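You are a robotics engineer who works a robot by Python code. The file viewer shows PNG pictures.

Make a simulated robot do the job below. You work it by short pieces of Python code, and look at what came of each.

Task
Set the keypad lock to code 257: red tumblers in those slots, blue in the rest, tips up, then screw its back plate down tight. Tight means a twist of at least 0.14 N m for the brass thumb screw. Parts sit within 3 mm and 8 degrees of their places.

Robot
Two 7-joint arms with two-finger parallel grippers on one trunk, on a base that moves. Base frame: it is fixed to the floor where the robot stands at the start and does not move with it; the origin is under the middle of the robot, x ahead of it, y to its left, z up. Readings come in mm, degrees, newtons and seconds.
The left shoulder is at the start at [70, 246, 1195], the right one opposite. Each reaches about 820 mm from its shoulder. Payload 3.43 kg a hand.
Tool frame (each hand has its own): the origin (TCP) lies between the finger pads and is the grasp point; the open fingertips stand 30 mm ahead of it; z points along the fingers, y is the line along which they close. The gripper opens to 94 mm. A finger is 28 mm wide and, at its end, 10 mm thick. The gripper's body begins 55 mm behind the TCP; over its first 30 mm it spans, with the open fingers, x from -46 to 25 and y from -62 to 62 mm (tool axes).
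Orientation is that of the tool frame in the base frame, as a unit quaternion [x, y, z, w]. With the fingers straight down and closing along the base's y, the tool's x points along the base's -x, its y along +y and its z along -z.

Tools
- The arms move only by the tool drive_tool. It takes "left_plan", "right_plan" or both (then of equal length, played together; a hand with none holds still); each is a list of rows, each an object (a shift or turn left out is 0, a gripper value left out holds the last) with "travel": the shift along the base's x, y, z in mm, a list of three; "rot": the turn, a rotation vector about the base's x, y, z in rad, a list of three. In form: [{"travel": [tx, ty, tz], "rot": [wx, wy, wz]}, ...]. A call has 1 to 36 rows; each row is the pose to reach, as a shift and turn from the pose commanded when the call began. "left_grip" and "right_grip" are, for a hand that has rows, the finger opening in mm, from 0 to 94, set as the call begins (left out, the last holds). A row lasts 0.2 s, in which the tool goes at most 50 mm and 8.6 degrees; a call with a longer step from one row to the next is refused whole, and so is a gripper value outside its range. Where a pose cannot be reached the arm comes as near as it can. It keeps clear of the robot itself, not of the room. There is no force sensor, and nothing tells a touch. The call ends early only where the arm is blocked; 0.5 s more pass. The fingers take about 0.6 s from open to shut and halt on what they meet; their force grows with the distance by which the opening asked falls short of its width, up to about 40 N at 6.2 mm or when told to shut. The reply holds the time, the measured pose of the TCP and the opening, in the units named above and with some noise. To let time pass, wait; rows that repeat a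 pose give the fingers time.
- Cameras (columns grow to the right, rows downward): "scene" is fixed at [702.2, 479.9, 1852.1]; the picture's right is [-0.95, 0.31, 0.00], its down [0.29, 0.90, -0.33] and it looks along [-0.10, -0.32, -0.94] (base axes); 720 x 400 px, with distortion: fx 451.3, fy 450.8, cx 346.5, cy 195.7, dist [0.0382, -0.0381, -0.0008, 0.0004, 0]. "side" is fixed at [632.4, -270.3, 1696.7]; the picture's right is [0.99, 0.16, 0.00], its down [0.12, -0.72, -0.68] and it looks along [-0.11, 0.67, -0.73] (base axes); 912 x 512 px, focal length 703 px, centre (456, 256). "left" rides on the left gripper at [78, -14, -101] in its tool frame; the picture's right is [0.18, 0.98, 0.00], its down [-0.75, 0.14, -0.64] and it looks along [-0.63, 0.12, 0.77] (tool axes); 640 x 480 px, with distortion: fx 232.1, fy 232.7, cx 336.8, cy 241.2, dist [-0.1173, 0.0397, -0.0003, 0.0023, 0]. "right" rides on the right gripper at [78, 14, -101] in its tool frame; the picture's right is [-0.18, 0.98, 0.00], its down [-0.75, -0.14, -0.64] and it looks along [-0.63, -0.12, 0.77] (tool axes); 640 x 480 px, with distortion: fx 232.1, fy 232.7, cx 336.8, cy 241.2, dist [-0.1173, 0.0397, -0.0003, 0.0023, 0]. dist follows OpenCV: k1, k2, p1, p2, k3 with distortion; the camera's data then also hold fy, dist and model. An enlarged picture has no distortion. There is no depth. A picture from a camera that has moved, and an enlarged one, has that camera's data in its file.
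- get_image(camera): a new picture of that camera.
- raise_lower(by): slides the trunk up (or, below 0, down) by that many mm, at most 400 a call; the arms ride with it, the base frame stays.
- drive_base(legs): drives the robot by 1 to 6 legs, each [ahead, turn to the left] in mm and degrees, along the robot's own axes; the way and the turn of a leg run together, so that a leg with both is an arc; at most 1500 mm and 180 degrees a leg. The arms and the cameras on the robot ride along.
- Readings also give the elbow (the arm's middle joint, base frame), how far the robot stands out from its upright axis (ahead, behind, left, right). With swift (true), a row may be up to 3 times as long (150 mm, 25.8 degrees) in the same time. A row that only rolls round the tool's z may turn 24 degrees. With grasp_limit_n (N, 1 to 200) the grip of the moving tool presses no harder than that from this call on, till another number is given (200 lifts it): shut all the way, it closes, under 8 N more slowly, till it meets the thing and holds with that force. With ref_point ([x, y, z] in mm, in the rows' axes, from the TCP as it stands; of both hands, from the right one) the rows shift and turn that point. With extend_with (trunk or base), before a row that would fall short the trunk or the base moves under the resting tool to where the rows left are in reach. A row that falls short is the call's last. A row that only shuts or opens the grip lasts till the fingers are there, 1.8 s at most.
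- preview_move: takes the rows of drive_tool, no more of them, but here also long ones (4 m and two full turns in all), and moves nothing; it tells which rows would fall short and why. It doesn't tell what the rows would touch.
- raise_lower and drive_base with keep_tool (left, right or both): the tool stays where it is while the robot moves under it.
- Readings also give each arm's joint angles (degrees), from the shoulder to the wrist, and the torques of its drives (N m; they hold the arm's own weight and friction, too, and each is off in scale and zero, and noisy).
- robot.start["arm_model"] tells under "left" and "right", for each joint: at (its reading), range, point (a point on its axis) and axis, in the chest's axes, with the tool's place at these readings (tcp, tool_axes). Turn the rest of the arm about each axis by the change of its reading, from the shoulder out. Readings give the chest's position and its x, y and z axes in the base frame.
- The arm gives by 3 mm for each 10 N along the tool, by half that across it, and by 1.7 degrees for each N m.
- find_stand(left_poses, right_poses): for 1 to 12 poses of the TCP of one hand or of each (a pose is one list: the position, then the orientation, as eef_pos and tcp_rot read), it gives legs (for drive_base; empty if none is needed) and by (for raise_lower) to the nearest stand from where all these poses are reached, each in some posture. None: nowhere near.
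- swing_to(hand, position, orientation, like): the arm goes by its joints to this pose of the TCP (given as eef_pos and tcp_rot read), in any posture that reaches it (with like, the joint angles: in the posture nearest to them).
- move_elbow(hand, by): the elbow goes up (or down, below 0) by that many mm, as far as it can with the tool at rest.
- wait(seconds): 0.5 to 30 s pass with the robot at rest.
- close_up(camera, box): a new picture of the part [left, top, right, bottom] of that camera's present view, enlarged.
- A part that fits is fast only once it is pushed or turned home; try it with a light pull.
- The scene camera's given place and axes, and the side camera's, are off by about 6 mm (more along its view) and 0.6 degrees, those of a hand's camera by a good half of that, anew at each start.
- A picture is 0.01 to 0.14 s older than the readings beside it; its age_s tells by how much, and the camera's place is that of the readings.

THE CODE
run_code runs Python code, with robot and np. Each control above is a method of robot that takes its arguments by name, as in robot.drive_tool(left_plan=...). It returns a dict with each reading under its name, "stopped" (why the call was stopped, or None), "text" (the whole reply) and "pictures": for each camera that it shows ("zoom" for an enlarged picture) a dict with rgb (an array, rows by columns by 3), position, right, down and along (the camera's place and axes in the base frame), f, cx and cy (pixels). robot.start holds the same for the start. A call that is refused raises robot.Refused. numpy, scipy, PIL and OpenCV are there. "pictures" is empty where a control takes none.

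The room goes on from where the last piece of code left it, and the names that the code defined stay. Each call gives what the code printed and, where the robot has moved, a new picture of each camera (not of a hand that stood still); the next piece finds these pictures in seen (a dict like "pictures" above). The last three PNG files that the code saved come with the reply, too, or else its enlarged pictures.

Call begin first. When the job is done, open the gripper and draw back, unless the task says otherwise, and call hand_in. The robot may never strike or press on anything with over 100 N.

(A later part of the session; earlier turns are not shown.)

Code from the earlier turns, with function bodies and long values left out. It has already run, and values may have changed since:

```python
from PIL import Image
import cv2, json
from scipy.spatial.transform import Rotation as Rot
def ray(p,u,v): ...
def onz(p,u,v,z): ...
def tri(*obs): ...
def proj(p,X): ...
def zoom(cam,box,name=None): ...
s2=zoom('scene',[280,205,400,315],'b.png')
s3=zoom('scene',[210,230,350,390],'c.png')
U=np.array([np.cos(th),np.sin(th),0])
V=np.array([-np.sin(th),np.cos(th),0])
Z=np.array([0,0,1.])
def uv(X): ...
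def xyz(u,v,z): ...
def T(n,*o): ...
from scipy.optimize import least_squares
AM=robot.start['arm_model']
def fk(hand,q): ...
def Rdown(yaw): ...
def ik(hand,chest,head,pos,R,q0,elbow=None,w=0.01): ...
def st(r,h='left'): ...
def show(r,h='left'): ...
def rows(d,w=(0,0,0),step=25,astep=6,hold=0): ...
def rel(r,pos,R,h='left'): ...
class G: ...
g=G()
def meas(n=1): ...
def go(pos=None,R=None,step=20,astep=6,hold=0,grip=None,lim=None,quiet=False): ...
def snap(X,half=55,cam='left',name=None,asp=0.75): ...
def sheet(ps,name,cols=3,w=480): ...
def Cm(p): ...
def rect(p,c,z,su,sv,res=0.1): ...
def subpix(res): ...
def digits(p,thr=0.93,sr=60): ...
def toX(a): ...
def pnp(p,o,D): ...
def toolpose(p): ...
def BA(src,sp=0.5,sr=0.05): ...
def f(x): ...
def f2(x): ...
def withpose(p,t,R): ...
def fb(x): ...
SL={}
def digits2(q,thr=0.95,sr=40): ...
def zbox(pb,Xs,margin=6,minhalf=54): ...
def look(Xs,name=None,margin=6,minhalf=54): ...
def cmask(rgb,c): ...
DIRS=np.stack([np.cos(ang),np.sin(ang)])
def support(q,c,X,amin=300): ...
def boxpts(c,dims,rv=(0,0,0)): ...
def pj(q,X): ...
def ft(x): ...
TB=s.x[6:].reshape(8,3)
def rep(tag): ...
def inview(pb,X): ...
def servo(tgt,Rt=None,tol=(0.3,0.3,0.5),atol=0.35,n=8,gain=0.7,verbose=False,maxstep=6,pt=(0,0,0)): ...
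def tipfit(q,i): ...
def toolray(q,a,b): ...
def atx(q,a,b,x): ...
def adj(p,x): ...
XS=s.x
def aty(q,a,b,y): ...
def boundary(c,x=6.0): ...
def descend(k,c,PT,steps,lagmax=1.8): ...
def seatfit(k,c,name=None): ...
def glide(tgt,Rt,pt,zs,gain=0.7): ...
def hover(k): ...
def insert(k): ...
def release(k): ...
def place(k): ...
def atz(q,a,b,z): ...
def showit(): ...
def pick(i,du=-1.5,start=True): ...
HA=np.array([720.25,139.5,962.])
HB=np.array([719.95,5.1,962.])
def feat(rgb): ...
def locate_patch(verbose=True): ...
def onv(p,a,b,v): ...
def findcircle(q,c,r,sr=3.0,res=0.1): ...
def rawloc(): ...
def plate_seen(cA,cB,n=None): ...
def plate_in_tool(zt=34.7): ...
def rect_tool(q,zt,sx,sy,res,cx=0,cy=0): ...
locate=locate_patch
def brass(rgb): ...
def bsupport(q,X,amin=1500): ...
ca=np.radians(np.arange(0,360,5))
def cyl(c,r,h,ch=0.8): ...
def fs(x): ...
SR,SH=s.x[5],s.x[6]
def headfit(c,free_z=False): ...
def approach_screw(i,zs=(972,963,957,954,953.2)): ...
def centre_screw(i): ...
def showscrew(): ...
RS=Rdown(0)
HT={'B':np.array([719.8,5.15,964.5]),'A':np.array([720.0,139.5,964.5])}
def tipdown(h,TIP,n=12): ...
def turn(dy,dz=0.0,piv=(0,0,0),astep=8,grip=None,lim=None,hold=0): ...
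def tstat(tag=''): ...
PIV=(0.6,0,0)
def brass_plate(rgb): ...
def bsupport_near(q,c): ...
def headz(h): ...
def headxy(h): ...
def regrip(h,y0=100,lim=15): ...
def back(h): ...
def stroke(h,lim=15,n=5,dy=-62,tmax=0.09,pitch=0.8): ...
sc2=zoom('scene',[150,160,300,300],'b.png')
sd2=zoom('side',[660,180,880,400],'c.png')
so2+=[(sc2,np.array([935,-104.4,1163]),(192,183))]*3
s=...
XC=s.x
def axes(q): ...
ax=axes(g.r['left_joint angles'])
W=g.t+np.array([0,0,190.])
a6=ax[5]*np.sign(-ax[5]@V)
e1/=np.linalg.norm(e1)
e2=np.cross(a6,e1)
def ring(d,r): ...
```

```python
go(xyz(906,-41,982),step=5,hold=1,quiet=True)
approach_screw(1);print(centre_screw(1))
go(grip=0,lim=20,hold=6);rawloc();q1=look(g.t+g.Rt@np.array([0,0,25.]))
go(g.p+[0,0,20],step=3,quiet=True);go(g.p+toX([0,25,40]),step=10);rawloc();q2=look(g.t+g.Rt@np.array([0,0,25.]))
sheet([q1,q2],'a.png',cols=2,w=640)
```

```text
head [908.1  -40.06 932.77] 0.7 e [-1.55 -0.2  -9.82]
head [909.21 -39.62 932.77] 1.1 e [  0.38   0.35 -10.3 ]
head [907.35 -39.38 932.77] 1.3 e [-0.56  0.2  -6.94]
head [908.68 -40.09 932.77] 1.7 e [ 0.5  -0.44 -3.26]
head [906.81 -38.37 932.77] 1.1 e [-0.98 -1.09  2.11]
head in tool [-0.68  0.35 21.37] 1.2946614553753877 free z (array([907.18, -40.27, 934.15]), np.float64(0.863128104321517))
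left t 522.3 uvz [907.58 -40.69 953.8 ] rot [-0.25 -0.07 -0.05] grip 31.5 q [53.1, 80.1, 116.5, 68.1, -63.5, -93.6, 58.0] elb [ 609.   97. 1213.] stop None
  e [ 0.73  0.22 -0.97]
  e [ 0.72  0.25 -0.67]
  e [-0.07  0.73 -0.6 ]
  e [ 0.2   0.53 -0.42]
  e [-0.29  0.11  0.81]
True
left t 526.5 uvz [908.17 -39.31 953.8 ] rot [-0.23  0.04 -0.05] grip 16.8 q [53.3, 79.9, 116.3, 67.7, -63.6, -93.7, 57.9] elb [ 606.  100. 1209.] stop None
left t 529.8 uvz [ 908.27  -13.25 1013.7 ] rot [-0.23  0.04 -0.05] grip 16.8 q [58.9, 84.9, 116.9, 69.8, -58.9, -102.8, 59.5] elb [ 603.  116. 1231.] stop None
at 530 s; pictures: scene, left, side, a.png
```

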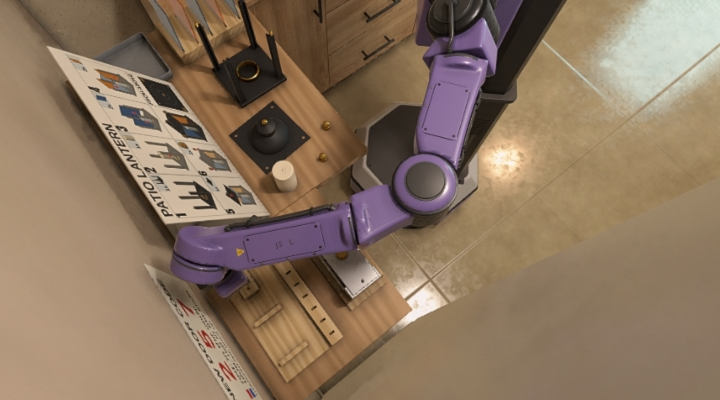

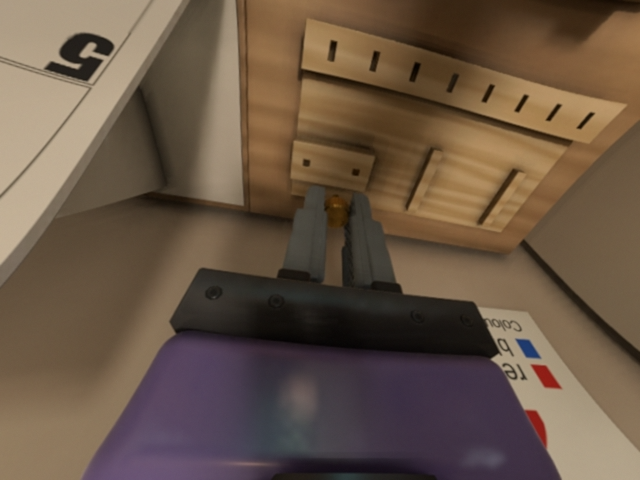

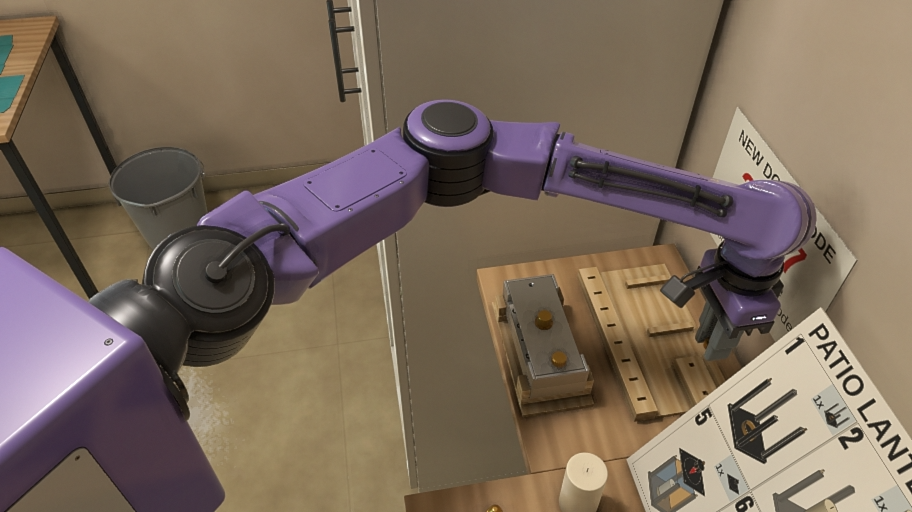

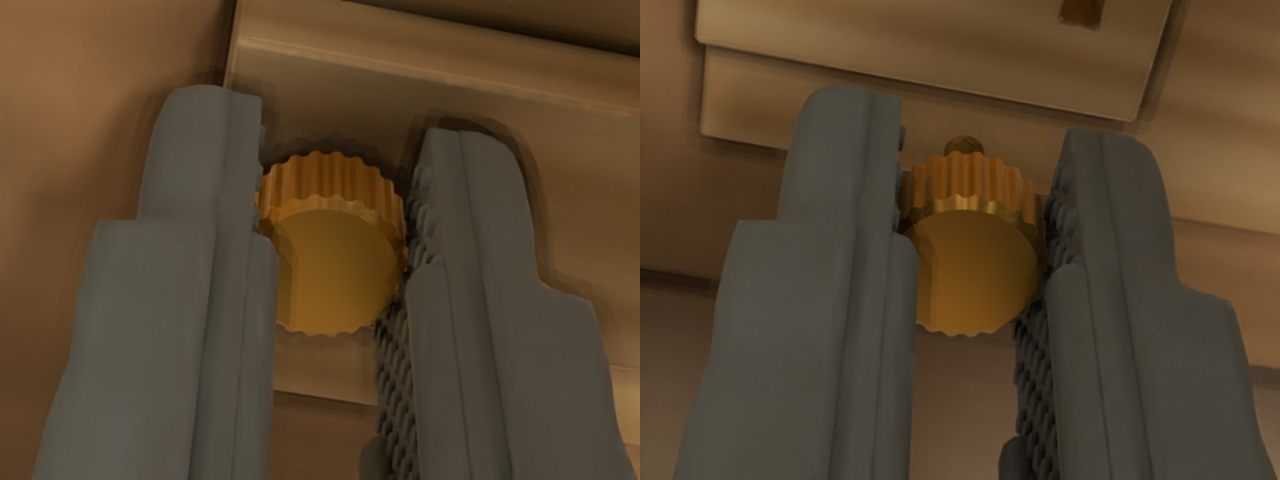

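```python
TIP=np.array([0.85,-0.2,44.3])
go(xyz(800,100,1045),quiet=True);go(xyz(718.5,138.5,1040),hold=1,quiet=True);locate()
print('plate hole A',findcircle(look(toX(HT['A'])),HT['A'],3.6))
assert glide(HT['A'],RS,TIP,[985,977,972,969,967])
locate();print('tip err',uv(g.t+g.Rt@TIP)-HT['A'])
q=look(toX(HT['A']),'a.png');show(g.r)
```

```text
ploc [ 721.27  139.67 1042.07] rot [-0.27 -0.03  0.09] scores [0.95, 0.99, 0.81, 0.76] res 0.4 corr [-1.92  0.72  0.38]
plate hole A (array([719.82, 139.75, 964.5 ]), 0.43628355860710144)
ploc [ 720.57  139.27 1011.23] rot [-0.16 -0.08  0.09] scores [0.97, 0.99, 0.88, 0.81] res 1.6 corr [-0.77 -0.47  1.76]
tip err [-0.22 -0.55  2.42]
left t 537.8 uvz [ 721.51  139.98 1010.3 ] rot [-0.25 -0.07 -0.05] grip 16.8 q [59.5, 131.3, 93.1, 109.7, -55.5, -76.3, 40.7] elb [ 424.  212. 1340.] stop None
at 538 s; pictures: scene, left, side, a.png
```

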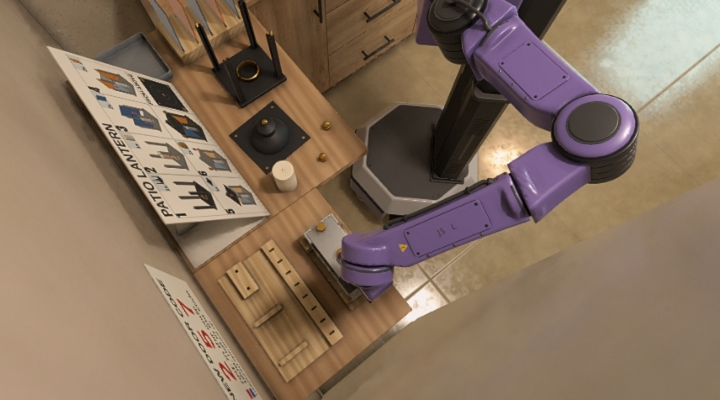

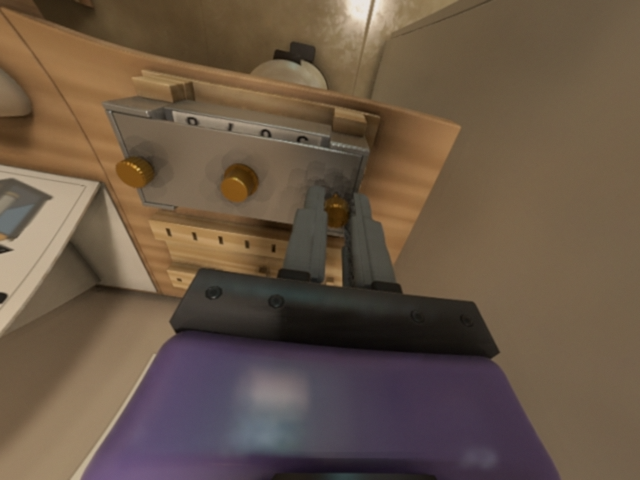

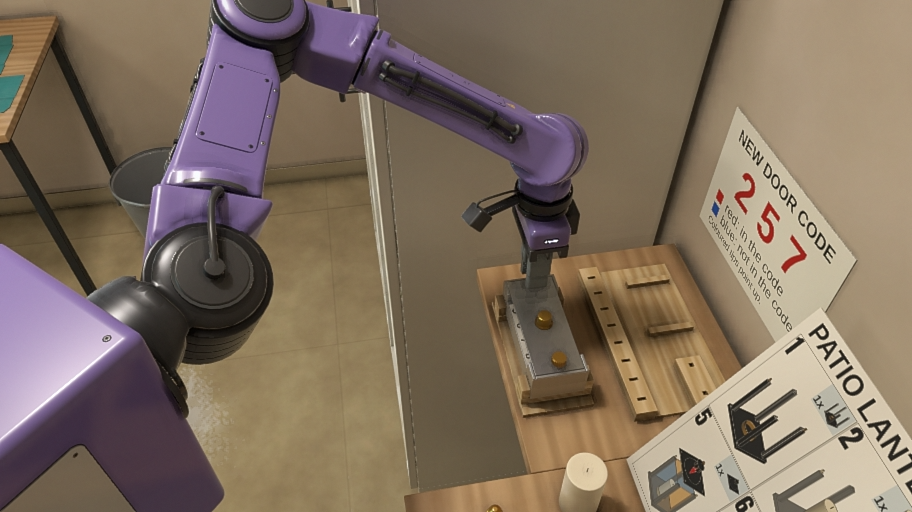

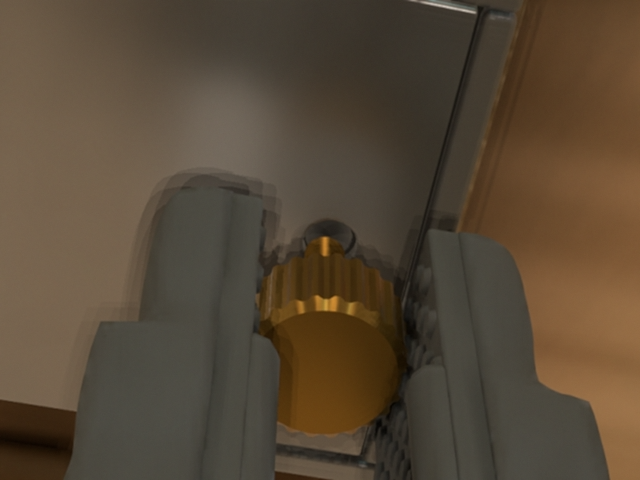

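```python
tipdown(np.array([720.15,139.6,964.5]),TIP,n=14)
q=look(g.t+g.Rt@np.array([0,0,30.]),'a.png')
```

```text
[ 0.02 -0.14  1.76] t-cmd [1.83 1.47 1.93] 16.8 True
[-0.06  0.13  0.5 ] t-cmd [1.81 1.62 1.66] 16.8 True
[-0.04  0.16 -0.7 ] t-cmd [1.81 1.77 1.47] 16.8 True
[-0.14  0.2  -1.74] t-cmd [1.69 1.79 1.43] 16.8 True
[-0.37 -0.6  -2.44] t-cmd [1.38 1.14 1.73] 16.8 True
[-0.1   0.28 -3.31] t-cmd [1.53 1.75 1.86] 16.8 True
[ 0.03 -0.3  -4.24] t-cmd [1.62 1.28 1.93] 16.8 True
[-0.18 -0.33 -5.75] t-cmd [1.38 1.1  1.42] 16.8 True
[-0.13 -0.3  -5.78] t-cmd [1.26 0.9  2.38] 16.8 True
[-0.17 -0.35 -5.62] t-cmd [1.11 0.6  3.55] 16.8 True
at 544 s; pictures: scene, left, side, a.png
```

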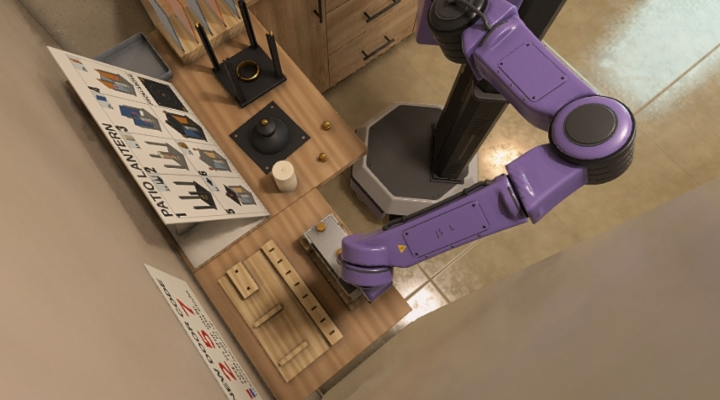

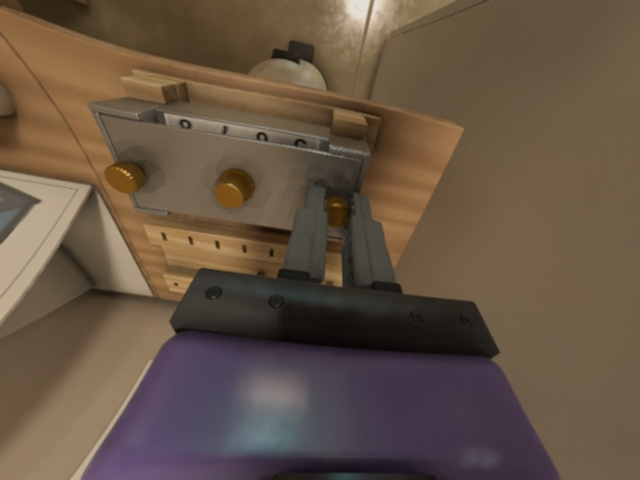

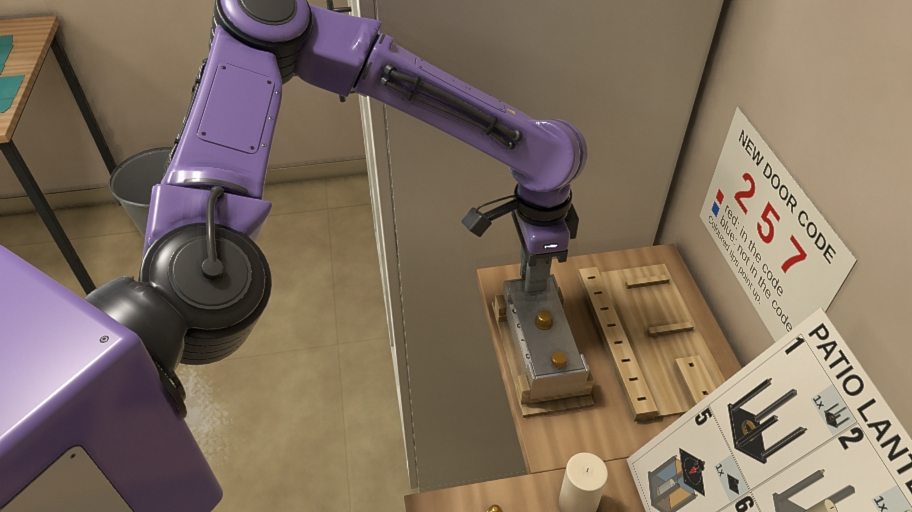

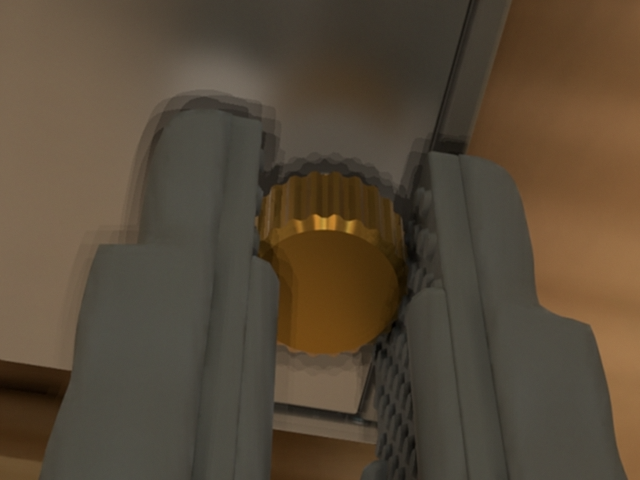

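```python
go(g.p+[0,0,0.5],quiet=True)
for j in range(5):
    turn(-42,-0.1,PIV);tstat()
g.hz=982.3;back(HA);Image.fromarray(g.q['rgb']).save('a.png')
```

```text
yaw -42 t [ 721.27  137.97 1002.71] t-cmd [ 1.81 -0.44  2.67] rot [-0.14 -0.01 -0.08] grip 16.8 q [67.1, 130.3, 89.1, 109.2, -58.6, -80.3, 1.0] T7 -0.17 elb [ 418.  220. 1314.]
 yaw -84 t [ 719.32  137.95 1003.36] t-cmd [ 0.24 -0.27  3.42] rot [-0.02  0.03  0.05] grip 16.8 q [74.7, 130.8, 86.5, 109.6, -60.4, -86.1, -38.0] T7 -0.18 elb [ 411.  225. 1291.]
 yaw -126 t [ 718.05  138.15 1003.26] t-cmd [-0.62 -0.19  3.43] rot [0.07 0.02 0.15] grip 16.8 q [81.2, 131.2, 84.0, 109.7, -61.8, -90.9, -77.8] T7 -0.17 elb [ 405.  228. 1272.]
 yaw -168 t [ 717.74  138.29 1001.94] t-cmd [-0.7  -0.4   2.21] rot [-0.09  0.18  0.06] grip 16.8 q [89.1, 131.8, 80.7, 109.3, -63.2, -96.7, -117.7] T7 -0.17 elb [ 400.  228. 1249.]
 yaw -210 t [ 718.64  141.26 1003.06] t-cmd [0.14 2.14 3.42] rot [-0.05  0.33  0.06] grip 16.8 q [95.6, 132.5, 78.7, 109.1, -63.8, -102.3, -157.6] T7 -0.17 elb [ 399.  229. 1226.]
HEAD top z 982.73 v 139.75 res 0.8 tool [ 720.81  140.19 1000.53] t-cmd [2.3  1.07 0.1 ] True
at 561 s; pictures: scene, left, side, a.png
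```

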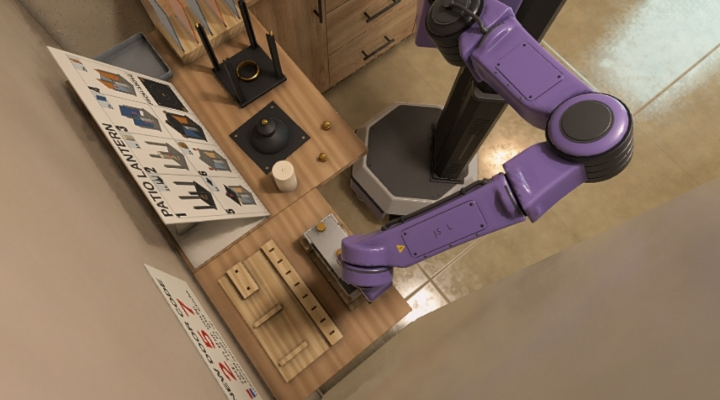

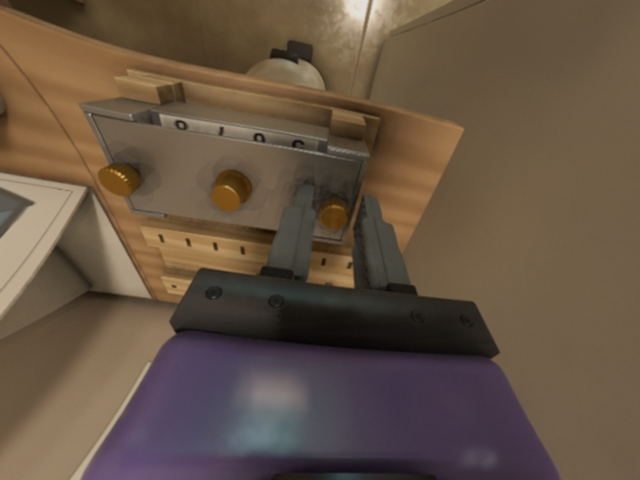

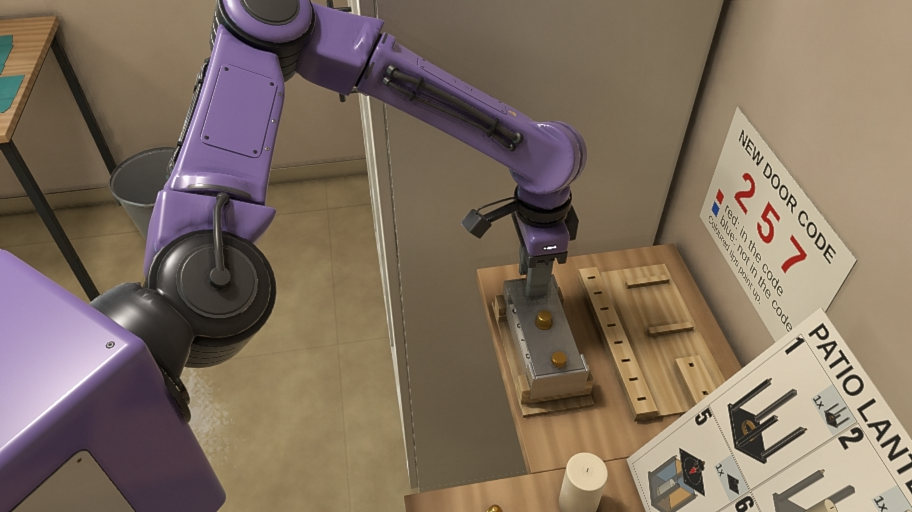

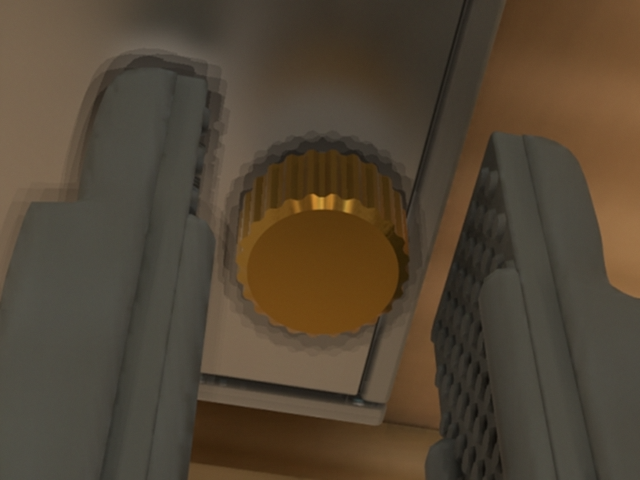

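```python
def headxy(h):
    rawloc();c=np.array([h[0],h[1],g.hz]);q=look(toX(c-[0,0,4]));s_=bsupport_near(q,c)
    s=least_squares(lambda x:(pj(q,cyl([x[0],x[1],g.hz],SR+0.1,SH))@DIRS).max(0)-s_,c[:2],loss='soft_l1');g.q=q
    return np.r_[s.x,max(g.hz+20.3,997.5)]-uv(g.t),np.abs(s.fun).mean()
def stroke(h,lim=10,n=6,dy=-52,tmax=0.08,pitch=0.8,y0=112):
    regrip(h,y0=y0,lim=lim);go(g.p+[0,0,-0.5],quiet=True);Ts=[]
    for j in range(n):
        turn(dy,pitch*dy/360);Ts.append(g.r['left_joint torques'][6])
        if Ts[-1]<-0.16-tmax: break
    print('T7',Ts);tstat();return Ts
for it in range(3):
    z0=g.hz;Ts=stroke(HA);back(HA)
    if len(Ts)<6 or min(Ts)<-0.24: break
Image.fromarray(g.q['rgb']).save('a.png');sp=snap(toX(HB+[0,0,8]),half=76,cam='side',name='c.png')
```

```text
centre e [-2.03  0.5   2.31] 1.2
  centre e [-0.18  0.13  1.49] 0.9
  centre e [ 0.32 -0.57 -0.02] 1.1
  centre e [ 0.51 -0.74 -0.02] 1.1
  centre e [-0.2  -0.41  0.43] 1.2
shut yaw 112 t [ 719.27  139.58 1002.18] t-cmd [1.71 0.93 0.02] rot [-0.24  0.18 -0.09] grip 16.7 q [29.1, 134.2, 103.2, 109.6, -41.5, -55.7, 137.1] T7 -0.13 elb [ 460.  166. 1408.]
T7 [-0.15, -0.16, -0.18, -0.18, -0.18, -0.17]
 yaw -200 t [ 719.75  140.04 1001.37] t-cmd [2.2  1.39 0.4 ] rot [-0.09  0.04 -0.09] grip 16.6 q [94.4, 132.7, 79.3, 109.5, -63.8, -101.3, -148.1] T7 -0.17 elb [ 398.  230. 1227.]
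HEAD top z 981.97 v 139.71 res 0.9 tool [ 720.36  139.94 1002.62] t-cmd [2.8  1.29 0.86] True
  centre e [-1.18 -0.09 -1.2 ] 1.0
  centre e [-1.26 -0.22 -1.2 ] 0.9
  centre e [0.69 0.11 0.45] 1.3
  centre e [0.15 0.17 0.7 ] 1.4
shut yaw 112 t [ 719.67  140.01 1002.16] t-cmd [3.34 1.5  1.37] rot [-0.21  0.36 -0.3 ] grip 17.1 q [32.2, 133.2, 101.8, 109.5, -43.8, -57.2, 138.7] T7 -0.14 elb [ 459.  170. 1402.]
T7 [-0.18, -0.16, -0.17, -0.18, -0.16, -0.17]
 yaw -200 t [ 719.24  140.03 1000.81] t-cmd [2.91 1.52 1.21] rot [-0.12 -0.04 -0.18] grip 17.0 q [94.5, 133.0, 79.2, 109.9, -64.1, -101.0, -148.2] T7 -0.17 elb [ 395.  229. 1228.]
HEAD top z 981.26 v 139.66 res 1.0 tool [ 718.27  139.88 1001.21] t-cmd [1.94 1.38 0.81] True
  centre e [ 0.18 -0.22  0.46] 0.7
shut yaw 112 t [ 719.24  140.54 1000.71] t-cmd [2.91 2.04 0.31] rot [ 0.2   0.12 -0.04] grip 17.1 q [32.2, 133.1, 101.6, 109.8, -45.0, -56.6, 139.6] T7 -0.12 elb [ 459.  170. 1405.]
T7 [-0.17, -0.17, -0.16, -0.15, -0.16, -0.18]
 yaw -200 t [719.42 139.3  999.54] t-cmd [3.09 0.8  0.33] rot [-0.18  0.23  0.02] grip 17.0 q [93.2, 132.6, 80.0, 109.8, -63.4, -100.7, -148.1] T7 -0.18 elb [ 399.  231. 1234.]
HEAD top z 980.62 v 139.71 res 0.9 tool [ 717.91  138.62 1000.99] t-cmd [1.58 0.11 0.98] True
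at 643 s; pictures: scene, side, a.png, c.png
```

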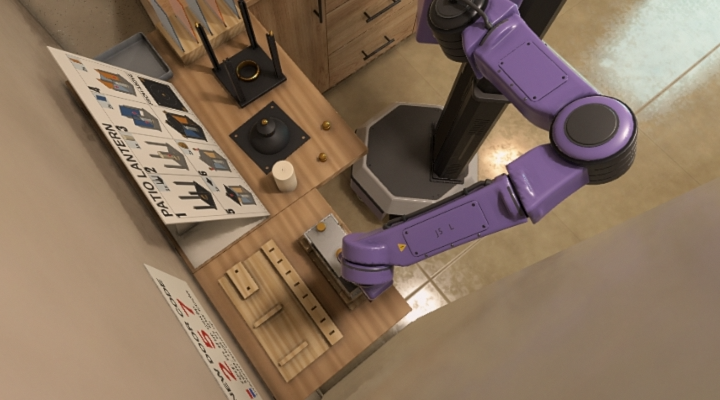

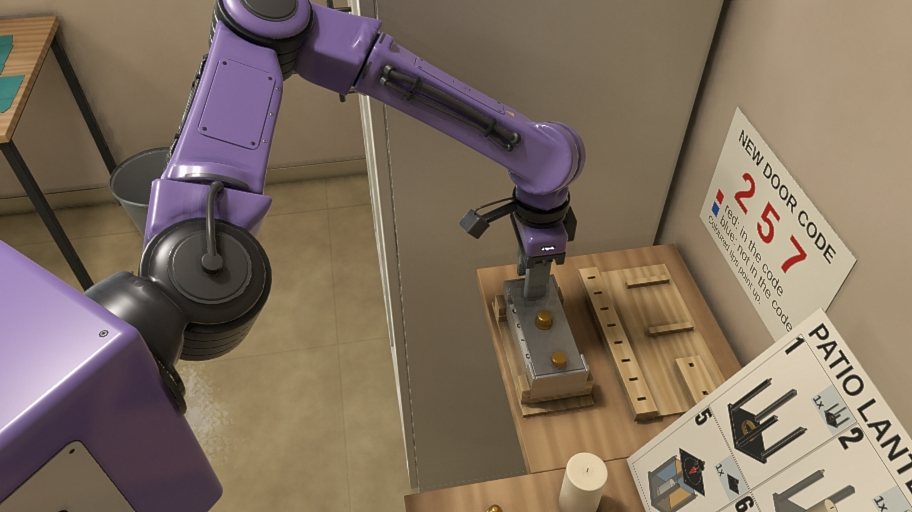

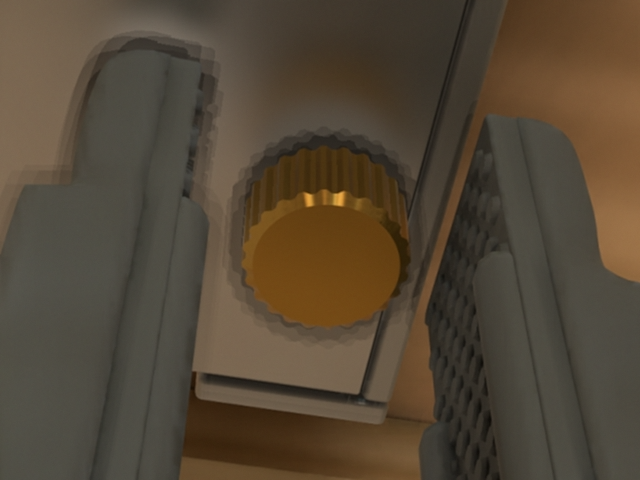

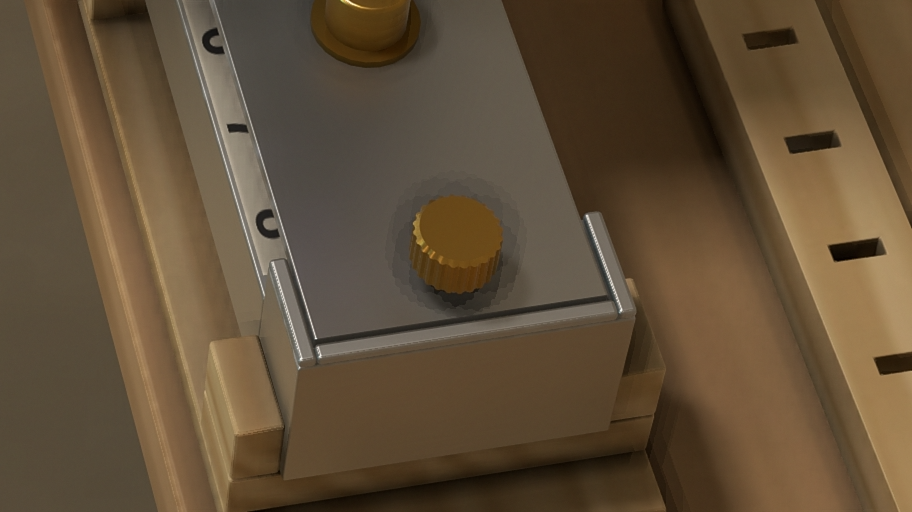

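```python
def rundown(h,nmax=4):
    for it in range(nmax):
        z0=g.hz;Ts=stroke(h,tmax=0.06,y0=112 if h[1]>100 else 100)
        if len(Ts)<6 or min(Ts)<-0.22: print('torque rose');return True
        back(h)
        if z0-g.hz<0.35: print('no longer sinking');return False
    return False
seated=rundown(HA);rawloc();look(g.t+g.Rt@np.array([0,0,30.]),'a.png')
```

```text
centre e [ 0.36 -0.49  1.02] 1.3
  centre e [ 0.43  0.54 -0.37] 0.9
shut yaw 112 t [ 719.14  140.85 1001.03] t-cmd [2.55 2.69 0.51] rot [0.27 0.18 0.03] grip 17.1 q [34.0, 132.0, 100.7, 109.5, -46.8, -57.4, 141.0] T7 -0.12 elb [ 460.  174. 1398.]
T7 [-0.17, -0.18, -0.16, -0.17, -0.17, -0.15]
 yaw -200 t [ 719.45  140.45 1000.42] t-cmd [2.87 2.29 1.09] rot [-0.03 -0.34 -0.28] grip 16.7 q [93.0, 132.8, 79.3, 109.9, -64.5, -99.0, -149.1] T7 -0.15 elb [ 397.  229. 1238.]
HEAD top z 979.83 v 139.72 res 1.0 tool [ 718.8   138.96 1001.43] t-cmd [2.22 0.8  1.31] True
  centre e [-0.12  1.67 -1.69] 0.7
  centre e [-0.2   0.18 -0.24] 0.9
shut yaw 112 t [ 718.43  140.81 1000.07] t-cmd [1.93 1.48 0.79] rot [-0.02  0.35 -0.08] grip 17.0 q [34.1, 132.0, 100.6, 109.1, -46.1, -57.6, 140.3] T7 -0.12 elb [ 462.  175. 1399.]
T7 [-0.17, -0.17, -0.18, -0.16, -0.17, -0.15]
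 yaw -200 t [719.64 140.06 998.89] t-cmd [3.14 0.73 0.81] rot [-0.17 -0.13 -0.38] grip 16.9 q [92.4, 132.7, 80.7, 109.8, -63.0, -100.2, -148.8] T7 -0.15 elb [ 398.  228. 1231.]
HEAD top z 979.22 v 139.79 res 0.9 tool [ 719.14  140.68 1000.68] t-cmd [2.64 1.35 1.8 ] True
  centre e [ 0.64  0.55 -0.26] 0.8
  centre e [-0.07 -0.33 -1.1 ] 0.8
  centre e [-0.2  -0.39  0.07] 1.0
shut yaw 112 t [719.29 141.74 999.87] t-cmd [2.4  2.26 1.67] rot [-0.06  0.28 -0.05] grip 17.0 q [27.6, 134.4, 103.5, 109.5, -40.5, -54.8, 135.8] T7 -0.13 elb [ 465.  161. 1406.]
T7 [-0.18, -0.19, -0.18, -0.2, -0.18, -0.22]
 yaw -200 t [720.46 139.61 998.75] t-cmd [3.56 0.12 1.74] rot [-0.37  0.14 -0.  ] grip 17.1 q [90.6, 132.5, 82.1, 109.6, -61.6, -100.0, -148.7] T7 -0.22 elb [ 396.  231. 1230.]
HEAD top z 979.17 v 139.7 res 0.9 tool [718.39 140.13 999.73] t-cmd [1.49 0.64 1.92] True
no longer sinking
at 721 s; pictures: scene, side, a.png
```

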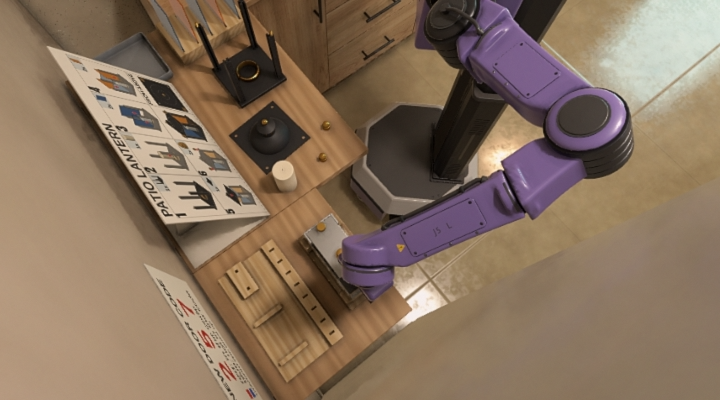

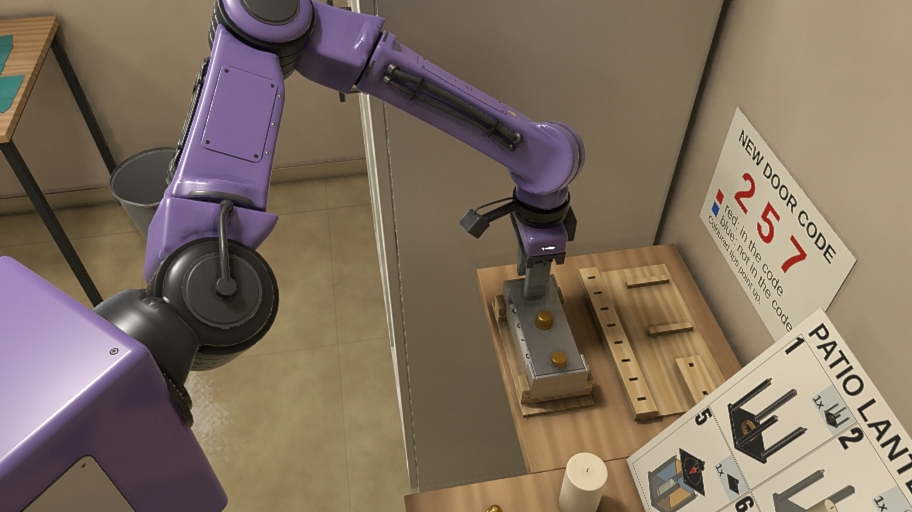

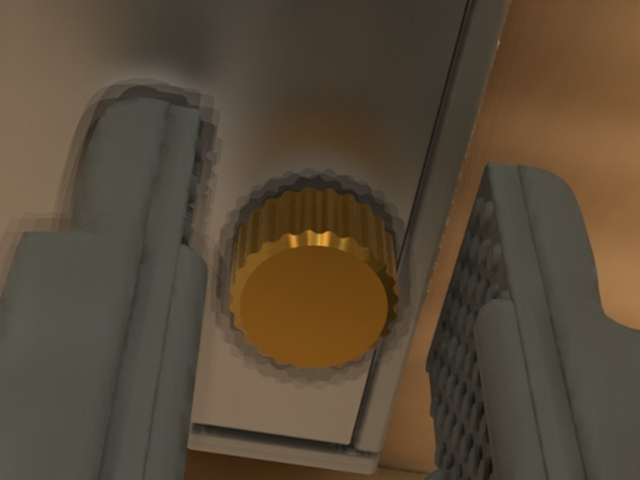

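```python
def knurl(h,N=24):
    """angle of the knurl (deg, bench axes, modulo 360/N) from the head's far rim"""
    rawloc();c=np.array([h[0],h[1],g.hz]);q=look(toX(c-[0,0,4]))
    a=cv2.GaussianBlur(q['rgb'],(0,0),0.7).astype(np.float32)+1;m=np.clip((0.55-a[...,2]/a[...,0])/0.25,0,1)
    s_=bsupport_near(q,c);xt=uv(g.Rt[:,0]);back_=np.arctan2(-xt[1],-xt[0])
    dd=pj(q,np.array([toX(c),toX(c)-g.Rt[:,0]]));dd=dd[1]-dd[0];dd/=np.linalg.norm(dd);sel=np.abs(dd@DIRS)>0.85
    s=least_squares(lambda x:((pj(q,cyl([x[0],x[1],g.hz],SR+0.1,SH))@DIRS).max(0)-s_)[sel],c[:2],loss='soft_l1')
    # sideways centre: between the pads when shut
    cc=np.r_[s.x,g.hz-0.8]
    if g.r['left_grip_width']<20:
        tt=g.Rt.T@(toX(cc)-g.t);tt[1]=0;cc=uv(g.t+g.Rt@tt)
    th_=back_+np.radians(np.arange(-37.5,37.5,0.25));rr=np.arange(8.0,10.6,0.05)
    P_=np.stack([cc[0]+rr[:,None]*np.cos(th_),cc[1]+rr[:,None]*np.sin(th_),np.full((len(rr),len(th_)),cc[2])],-1).reshape(-1,3)@np.stack([U,V,Z])
    px=pj(q,P_).astype(np.float32).reshape(len(rr),len(th_),2);pol=cv2.remap(m,px[...,0],px[...,1],cv2.INTER_LINEAR)
    rad=8+pol.sum(0)*0.05;rad=rad-np.polyval(np.polyfit(th_-back_,rad,2),th_-back_)
    F=(rad*np.exp(1j*N*th_)).mean();g.q=q;g.rad=rad
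    return np.degrees(np.angle(F))/N,2*abs(F)
for N in (20,22,24,26,28): print(N,knurl(HA,N))
regrip(HA,y0=20,lim=20)
print(knurl(HA))
for j in range(8):
    turn(-3);T1=g.r['left_joint torques'][6];k1=knurl(HA);g.r=robot.wait(seconds=0.5)
    print('yaw',g.yaw,'T7',T1,g.r['left_joint torques'][6],'knurl',np.round(k1,2),'q7',g.r['left_joint angles'][6],'grip',g.r['left_grip_width'])
Image.fromarray(g.q['rgb']).save('a.png')
```

```text
20 (np.float64(6.679878982723035), np.float64(0.025772811587339354))
22 (np.float64(-0.11584677177774835), np.float64(0.059847254469202))
24 (np.float64(-0.7336224339084598), np.float64(0.11739254268439206))
26 (np.float64(-1.027503531029342), np.float64(0.10468498077267838))
28 (np.float64(-2.24150522935625), np.float64(0.03226854395292271))
  centre e [ 1.64 -0.65  0.3 ] 1.0
  centre e [ 1.02 -0.03  0.2 ] 1.0
  centre e [-0.16  0.14  1.22] 1.3
  centre e [ 0.11  0.57 -0.47] 0.8
  centre e [-0.58 -0.22 -0.56] 0.9
  centre e [-0.62 -0.2  -0.56] 0.6
shut yaw 20 t [720.42 139.41 997.44] t-cmd [ 2.54  0.19 -0.43] rot [-0.03  0.08 -0.15] grip 16.4 q [47.3, 132.3, 97.6, 109.8, -50.9, -68.1, 55.2] T7 -0.13 elb [ 434.  196. 1358.]
(np.float64(-1.1677781888111338), np.float64(0.16330549197132985))
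yaw 17.0 T7 -0.23 -0.18 knurl [-3.94  0.16] q7 52.3 grip 16.4
yaw 14.0 T7 -0.23 -0.15 knurl [-6.06  0.15] q7 50.1 grip 16.4
yaw 11.0 T7 -0.22 -0.17 knurl [5.14 0.15] q7 47.4 grip 16.5
yaw 8.0 T7 -0.23 -0.15 knurl [3.12 0.13] q7 44.5 grip 16.5
yaw 5.0 T7 -0.23 -0.18 knurl [0.49 0.09] q7 41.7 grip 16.5
yaw 2.0 T7 -0.23 -0.19 knurl [-0.67  0.05] q7 39.1 grip 16.9
yaw -1.0 T7 -0.22 -0.18 knurl [1.42 0.04] q7 36.4 grip 16.7
yaw -4.0 T7 -0.22 -0.2 knurl [-0.12  0.09] q7 33.8 grip 16.7
at 737 s; pictures: scene, left, side, a.png
```

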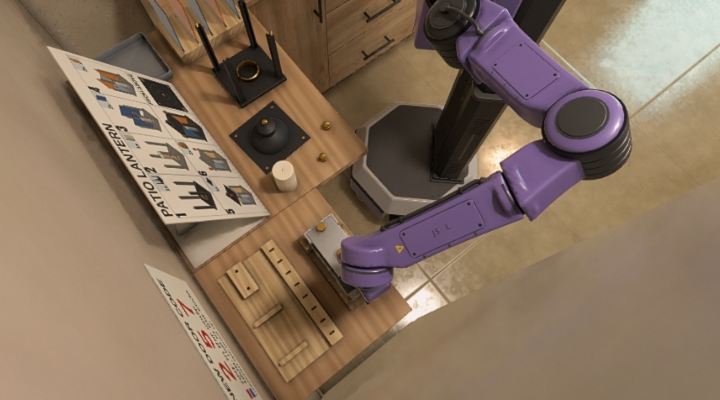

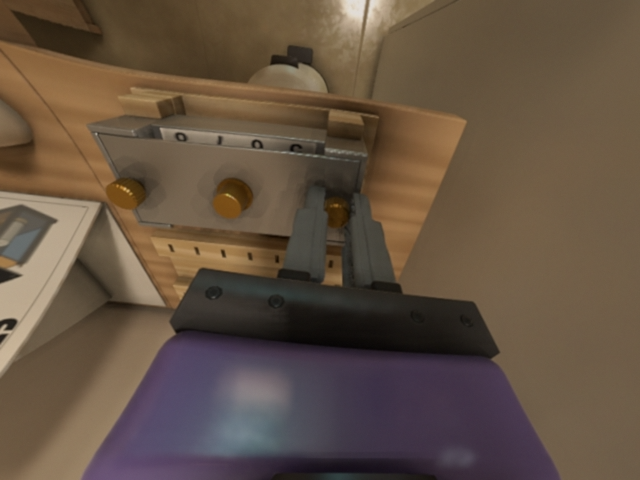

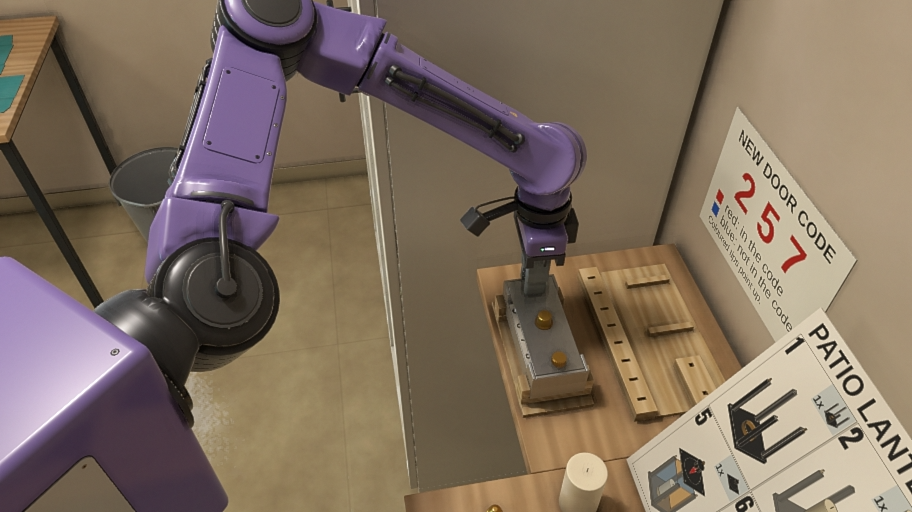

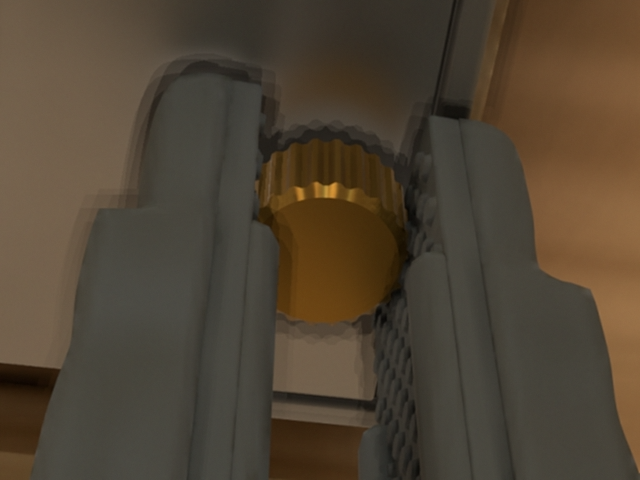

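```python
def front(h):
    """brightness round the head's front face against angle in tool axes"""
    rawloc();q=look(g.t+g.Rt@np.array([0,0,25.]));g.q=q
    return q
ims=[]
for dy,astep in [(-3,0.5),(-3,0.25),(-2,0.1),(-3,1),(-3,3),(-8,8)]:
    c0_=g.r['clock'];turn(dy,astep=astep);n=int(np.ceil(abs(dy)/astep))
    print(dy,astep,'extra time',round(g.r['clock']-c0_-0.2*n,2),'T7',g.r['left_joint torques'][6],'q7',g.r['left_joint angles'][6],end=' ')
    g.r=robot.wait(seconds=0.5);print('then',g.r['left_joint torques'][6],g.r['left_joint angles'][6],'yaw',g.yaw,np.round(knurl(HA),2))
    ims.append(front(HA)['rgb'][130:350,240:420])
sheet(ims,'a.png',cols=6,w=300)
```

```text
-3 0.5 extra time 0.3 T7 -0.22 q7 31.0 then -0.14 30.9 yaw -7.0 [-1.85  0.11]
-3 0.25 extra time 0.4 T7 -0.21 q7 28.2 then -0.2 28.1 yaw -10.0 [-3.22  0.13]
-2 0.1 extra time 0.2 T7 -0.21 q7 26.3 then -0.19 26.3 yaw -12.0 [-3.44  0.14]
-3 1 extra time 0.5 T7 -0.18 q7 23.9 then -0.17 23.9 yaw -15.0 [-5.4   0.14]
-3 3 extra time 0.5 T7 -0.2 q7 21.3 then -0.19 21.2 yaw -18.0 [-7.14  0.09]
-8 8 extra time 0.5 T7 -0.25 q7 13.6 then -0.16 13.4 yaw -26.0 [-5.02  0.08]
at 751 s; pictures: scene, left, side, a.png
```

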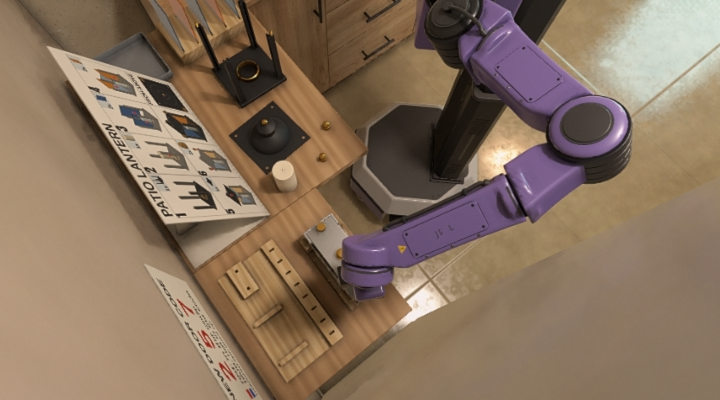

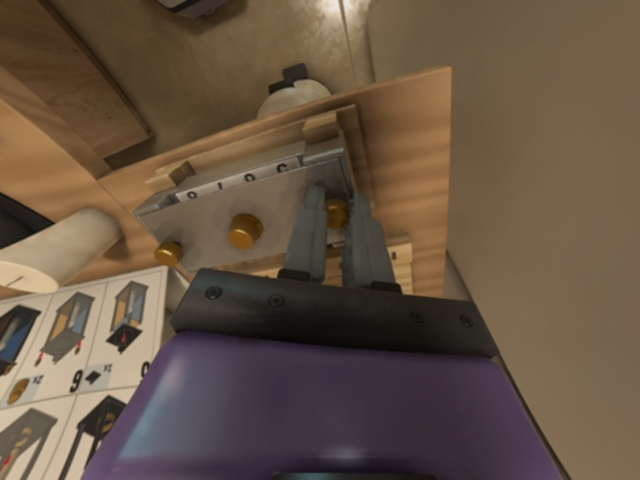

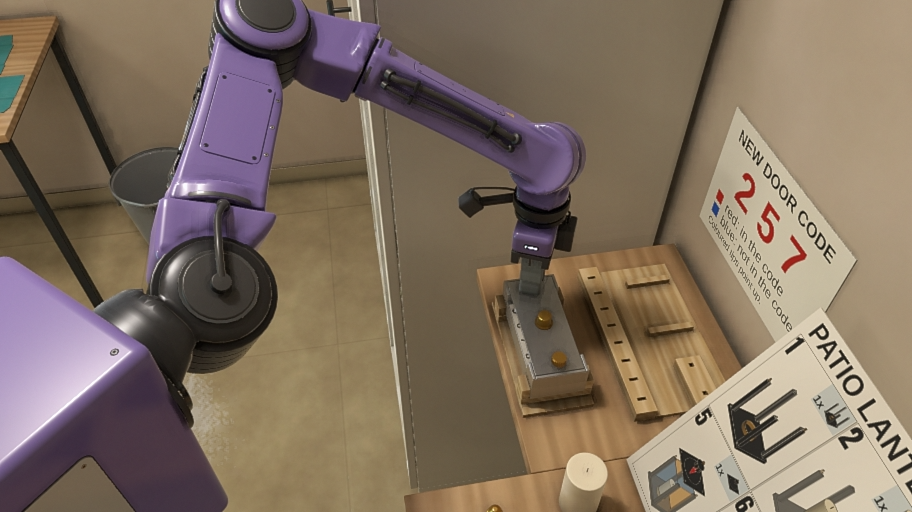

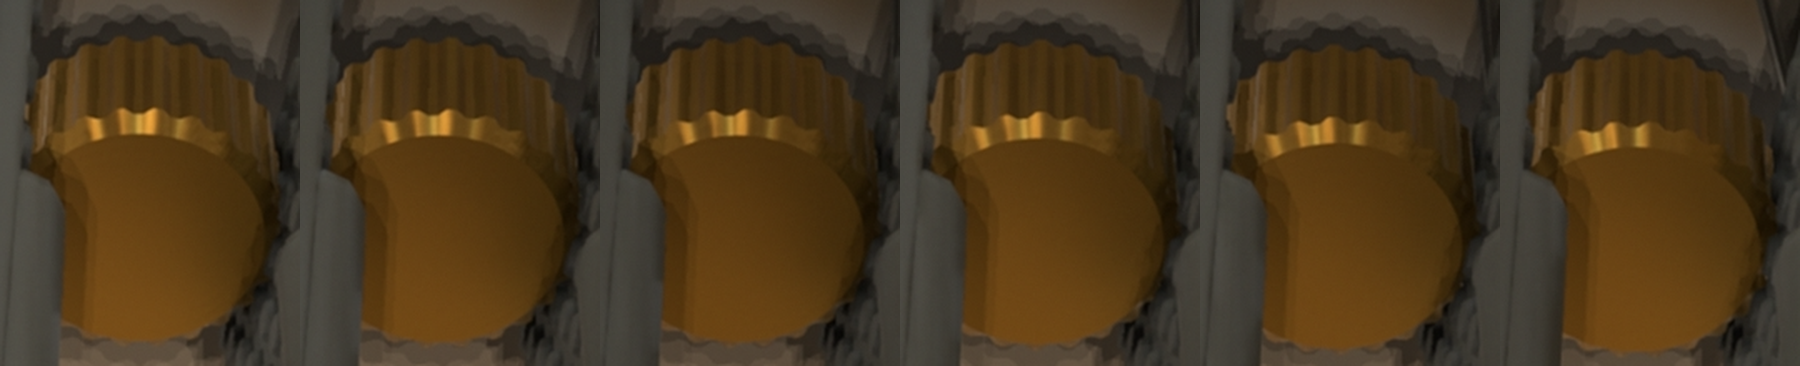

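```python
go(grip=30,hold=3,quiet=True);turn(-g.yaw,hold=1);headz(HA);print('knurl',knurl(HA))
# idle torque in slow clockwise motion, fingers open
idle=[]
for j in range(6):
    turn(-1.5,astep=0.3);idle.append(g.r['left_joint torques'][6])
print('idle',idle)
regrip(HA,y0=10,lim=32)
print(np.round(knurl(HA),2))
for j in range(12):
    c0_=g.r['clock'];turn(-2.4,astep=0.4)
    print('yaw',round(g.yaw,1),'extra',round(g.r['clock']-c0_-1.2,2),'T7',g.r['left_joint torques'][6],'knurl',np.round(knurl(HA),2),'grip',g.r['left_grip_width'])
Image.fromarray(g.q['rgb']).save('a.png')
```

```text
HEAD top z 979.11 v 139.71 res 0.8 tool [720.59 140.75 999.63] t-cmd [2.71 1.54 1.76] True
knurl (np.float64(-7.308051245116521), np.float64(0.12562933088832692))
idle [-0.16, -0.14, -0.17, -0.18, -0.15, -0.16]
  centre e [-0.08 -1.56  0.58] 0.9
  centre e [ 0.46  0.31 -0.53] 0.8
shut yaw 10 t [720.22 139.53 999.79] t-cmd [2.39 1.4  1.63] rot [ 0.32 -0.02 -0.15] grip 16.3 q [49.2, 132.4, 97.6, 110.0, -51.7, -70.2, 46.8] T7 -0.14 elb [ 430.  198. 1352.]
[-6.75  0.12]
yaw 7.6 extra 0.2 T7 -0.22 knurl [6.83 0.09] grip 16.3
yaw 5.2 extra 0.2 T7 -0.23 knurl [5.5  0.06] grip 16.3
yaw 2.8 extra 0.4 T7 -0.23 knurl [3.79 0.06] grip 16.3
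yaw 0.4 extra 0.2 T7 -0.25 knurl [1.43 0.04] grip 16.3
yaw -2.0 extra 0.2 T7 -0.26 knurl [-0.74  0.04] grip 16.3
yaw -4.4 extra 0.2 T7 -0.25 knurl [-2.8   0.02] grip 16.3
yaw -6.8 extra 0.1 T7 -0.27 knurl [-3.65  0.02] grip 16.3
yaw -9.2 extra 0.4 T7 -0.25 knurl [-4.68  0.03] grip 16.3
yaw -11.6 extra 0.2 T7 -0.25 knurl [-6.02  0.04] grip 16.3
yaw -14.0 extra 0.5 T7 -0.25 knurl [6.06 0.05] grip 16.3
yaw -16.4 extra 0.3 T7 -0.24 knurl [4.82 0.04] grip 16.3
yaw -18.8 extra 0.3 T7 -0.26 knurl [2.87 0.05] grip 16.3
at 783 s; pictures: scene, left, side, a.png
```

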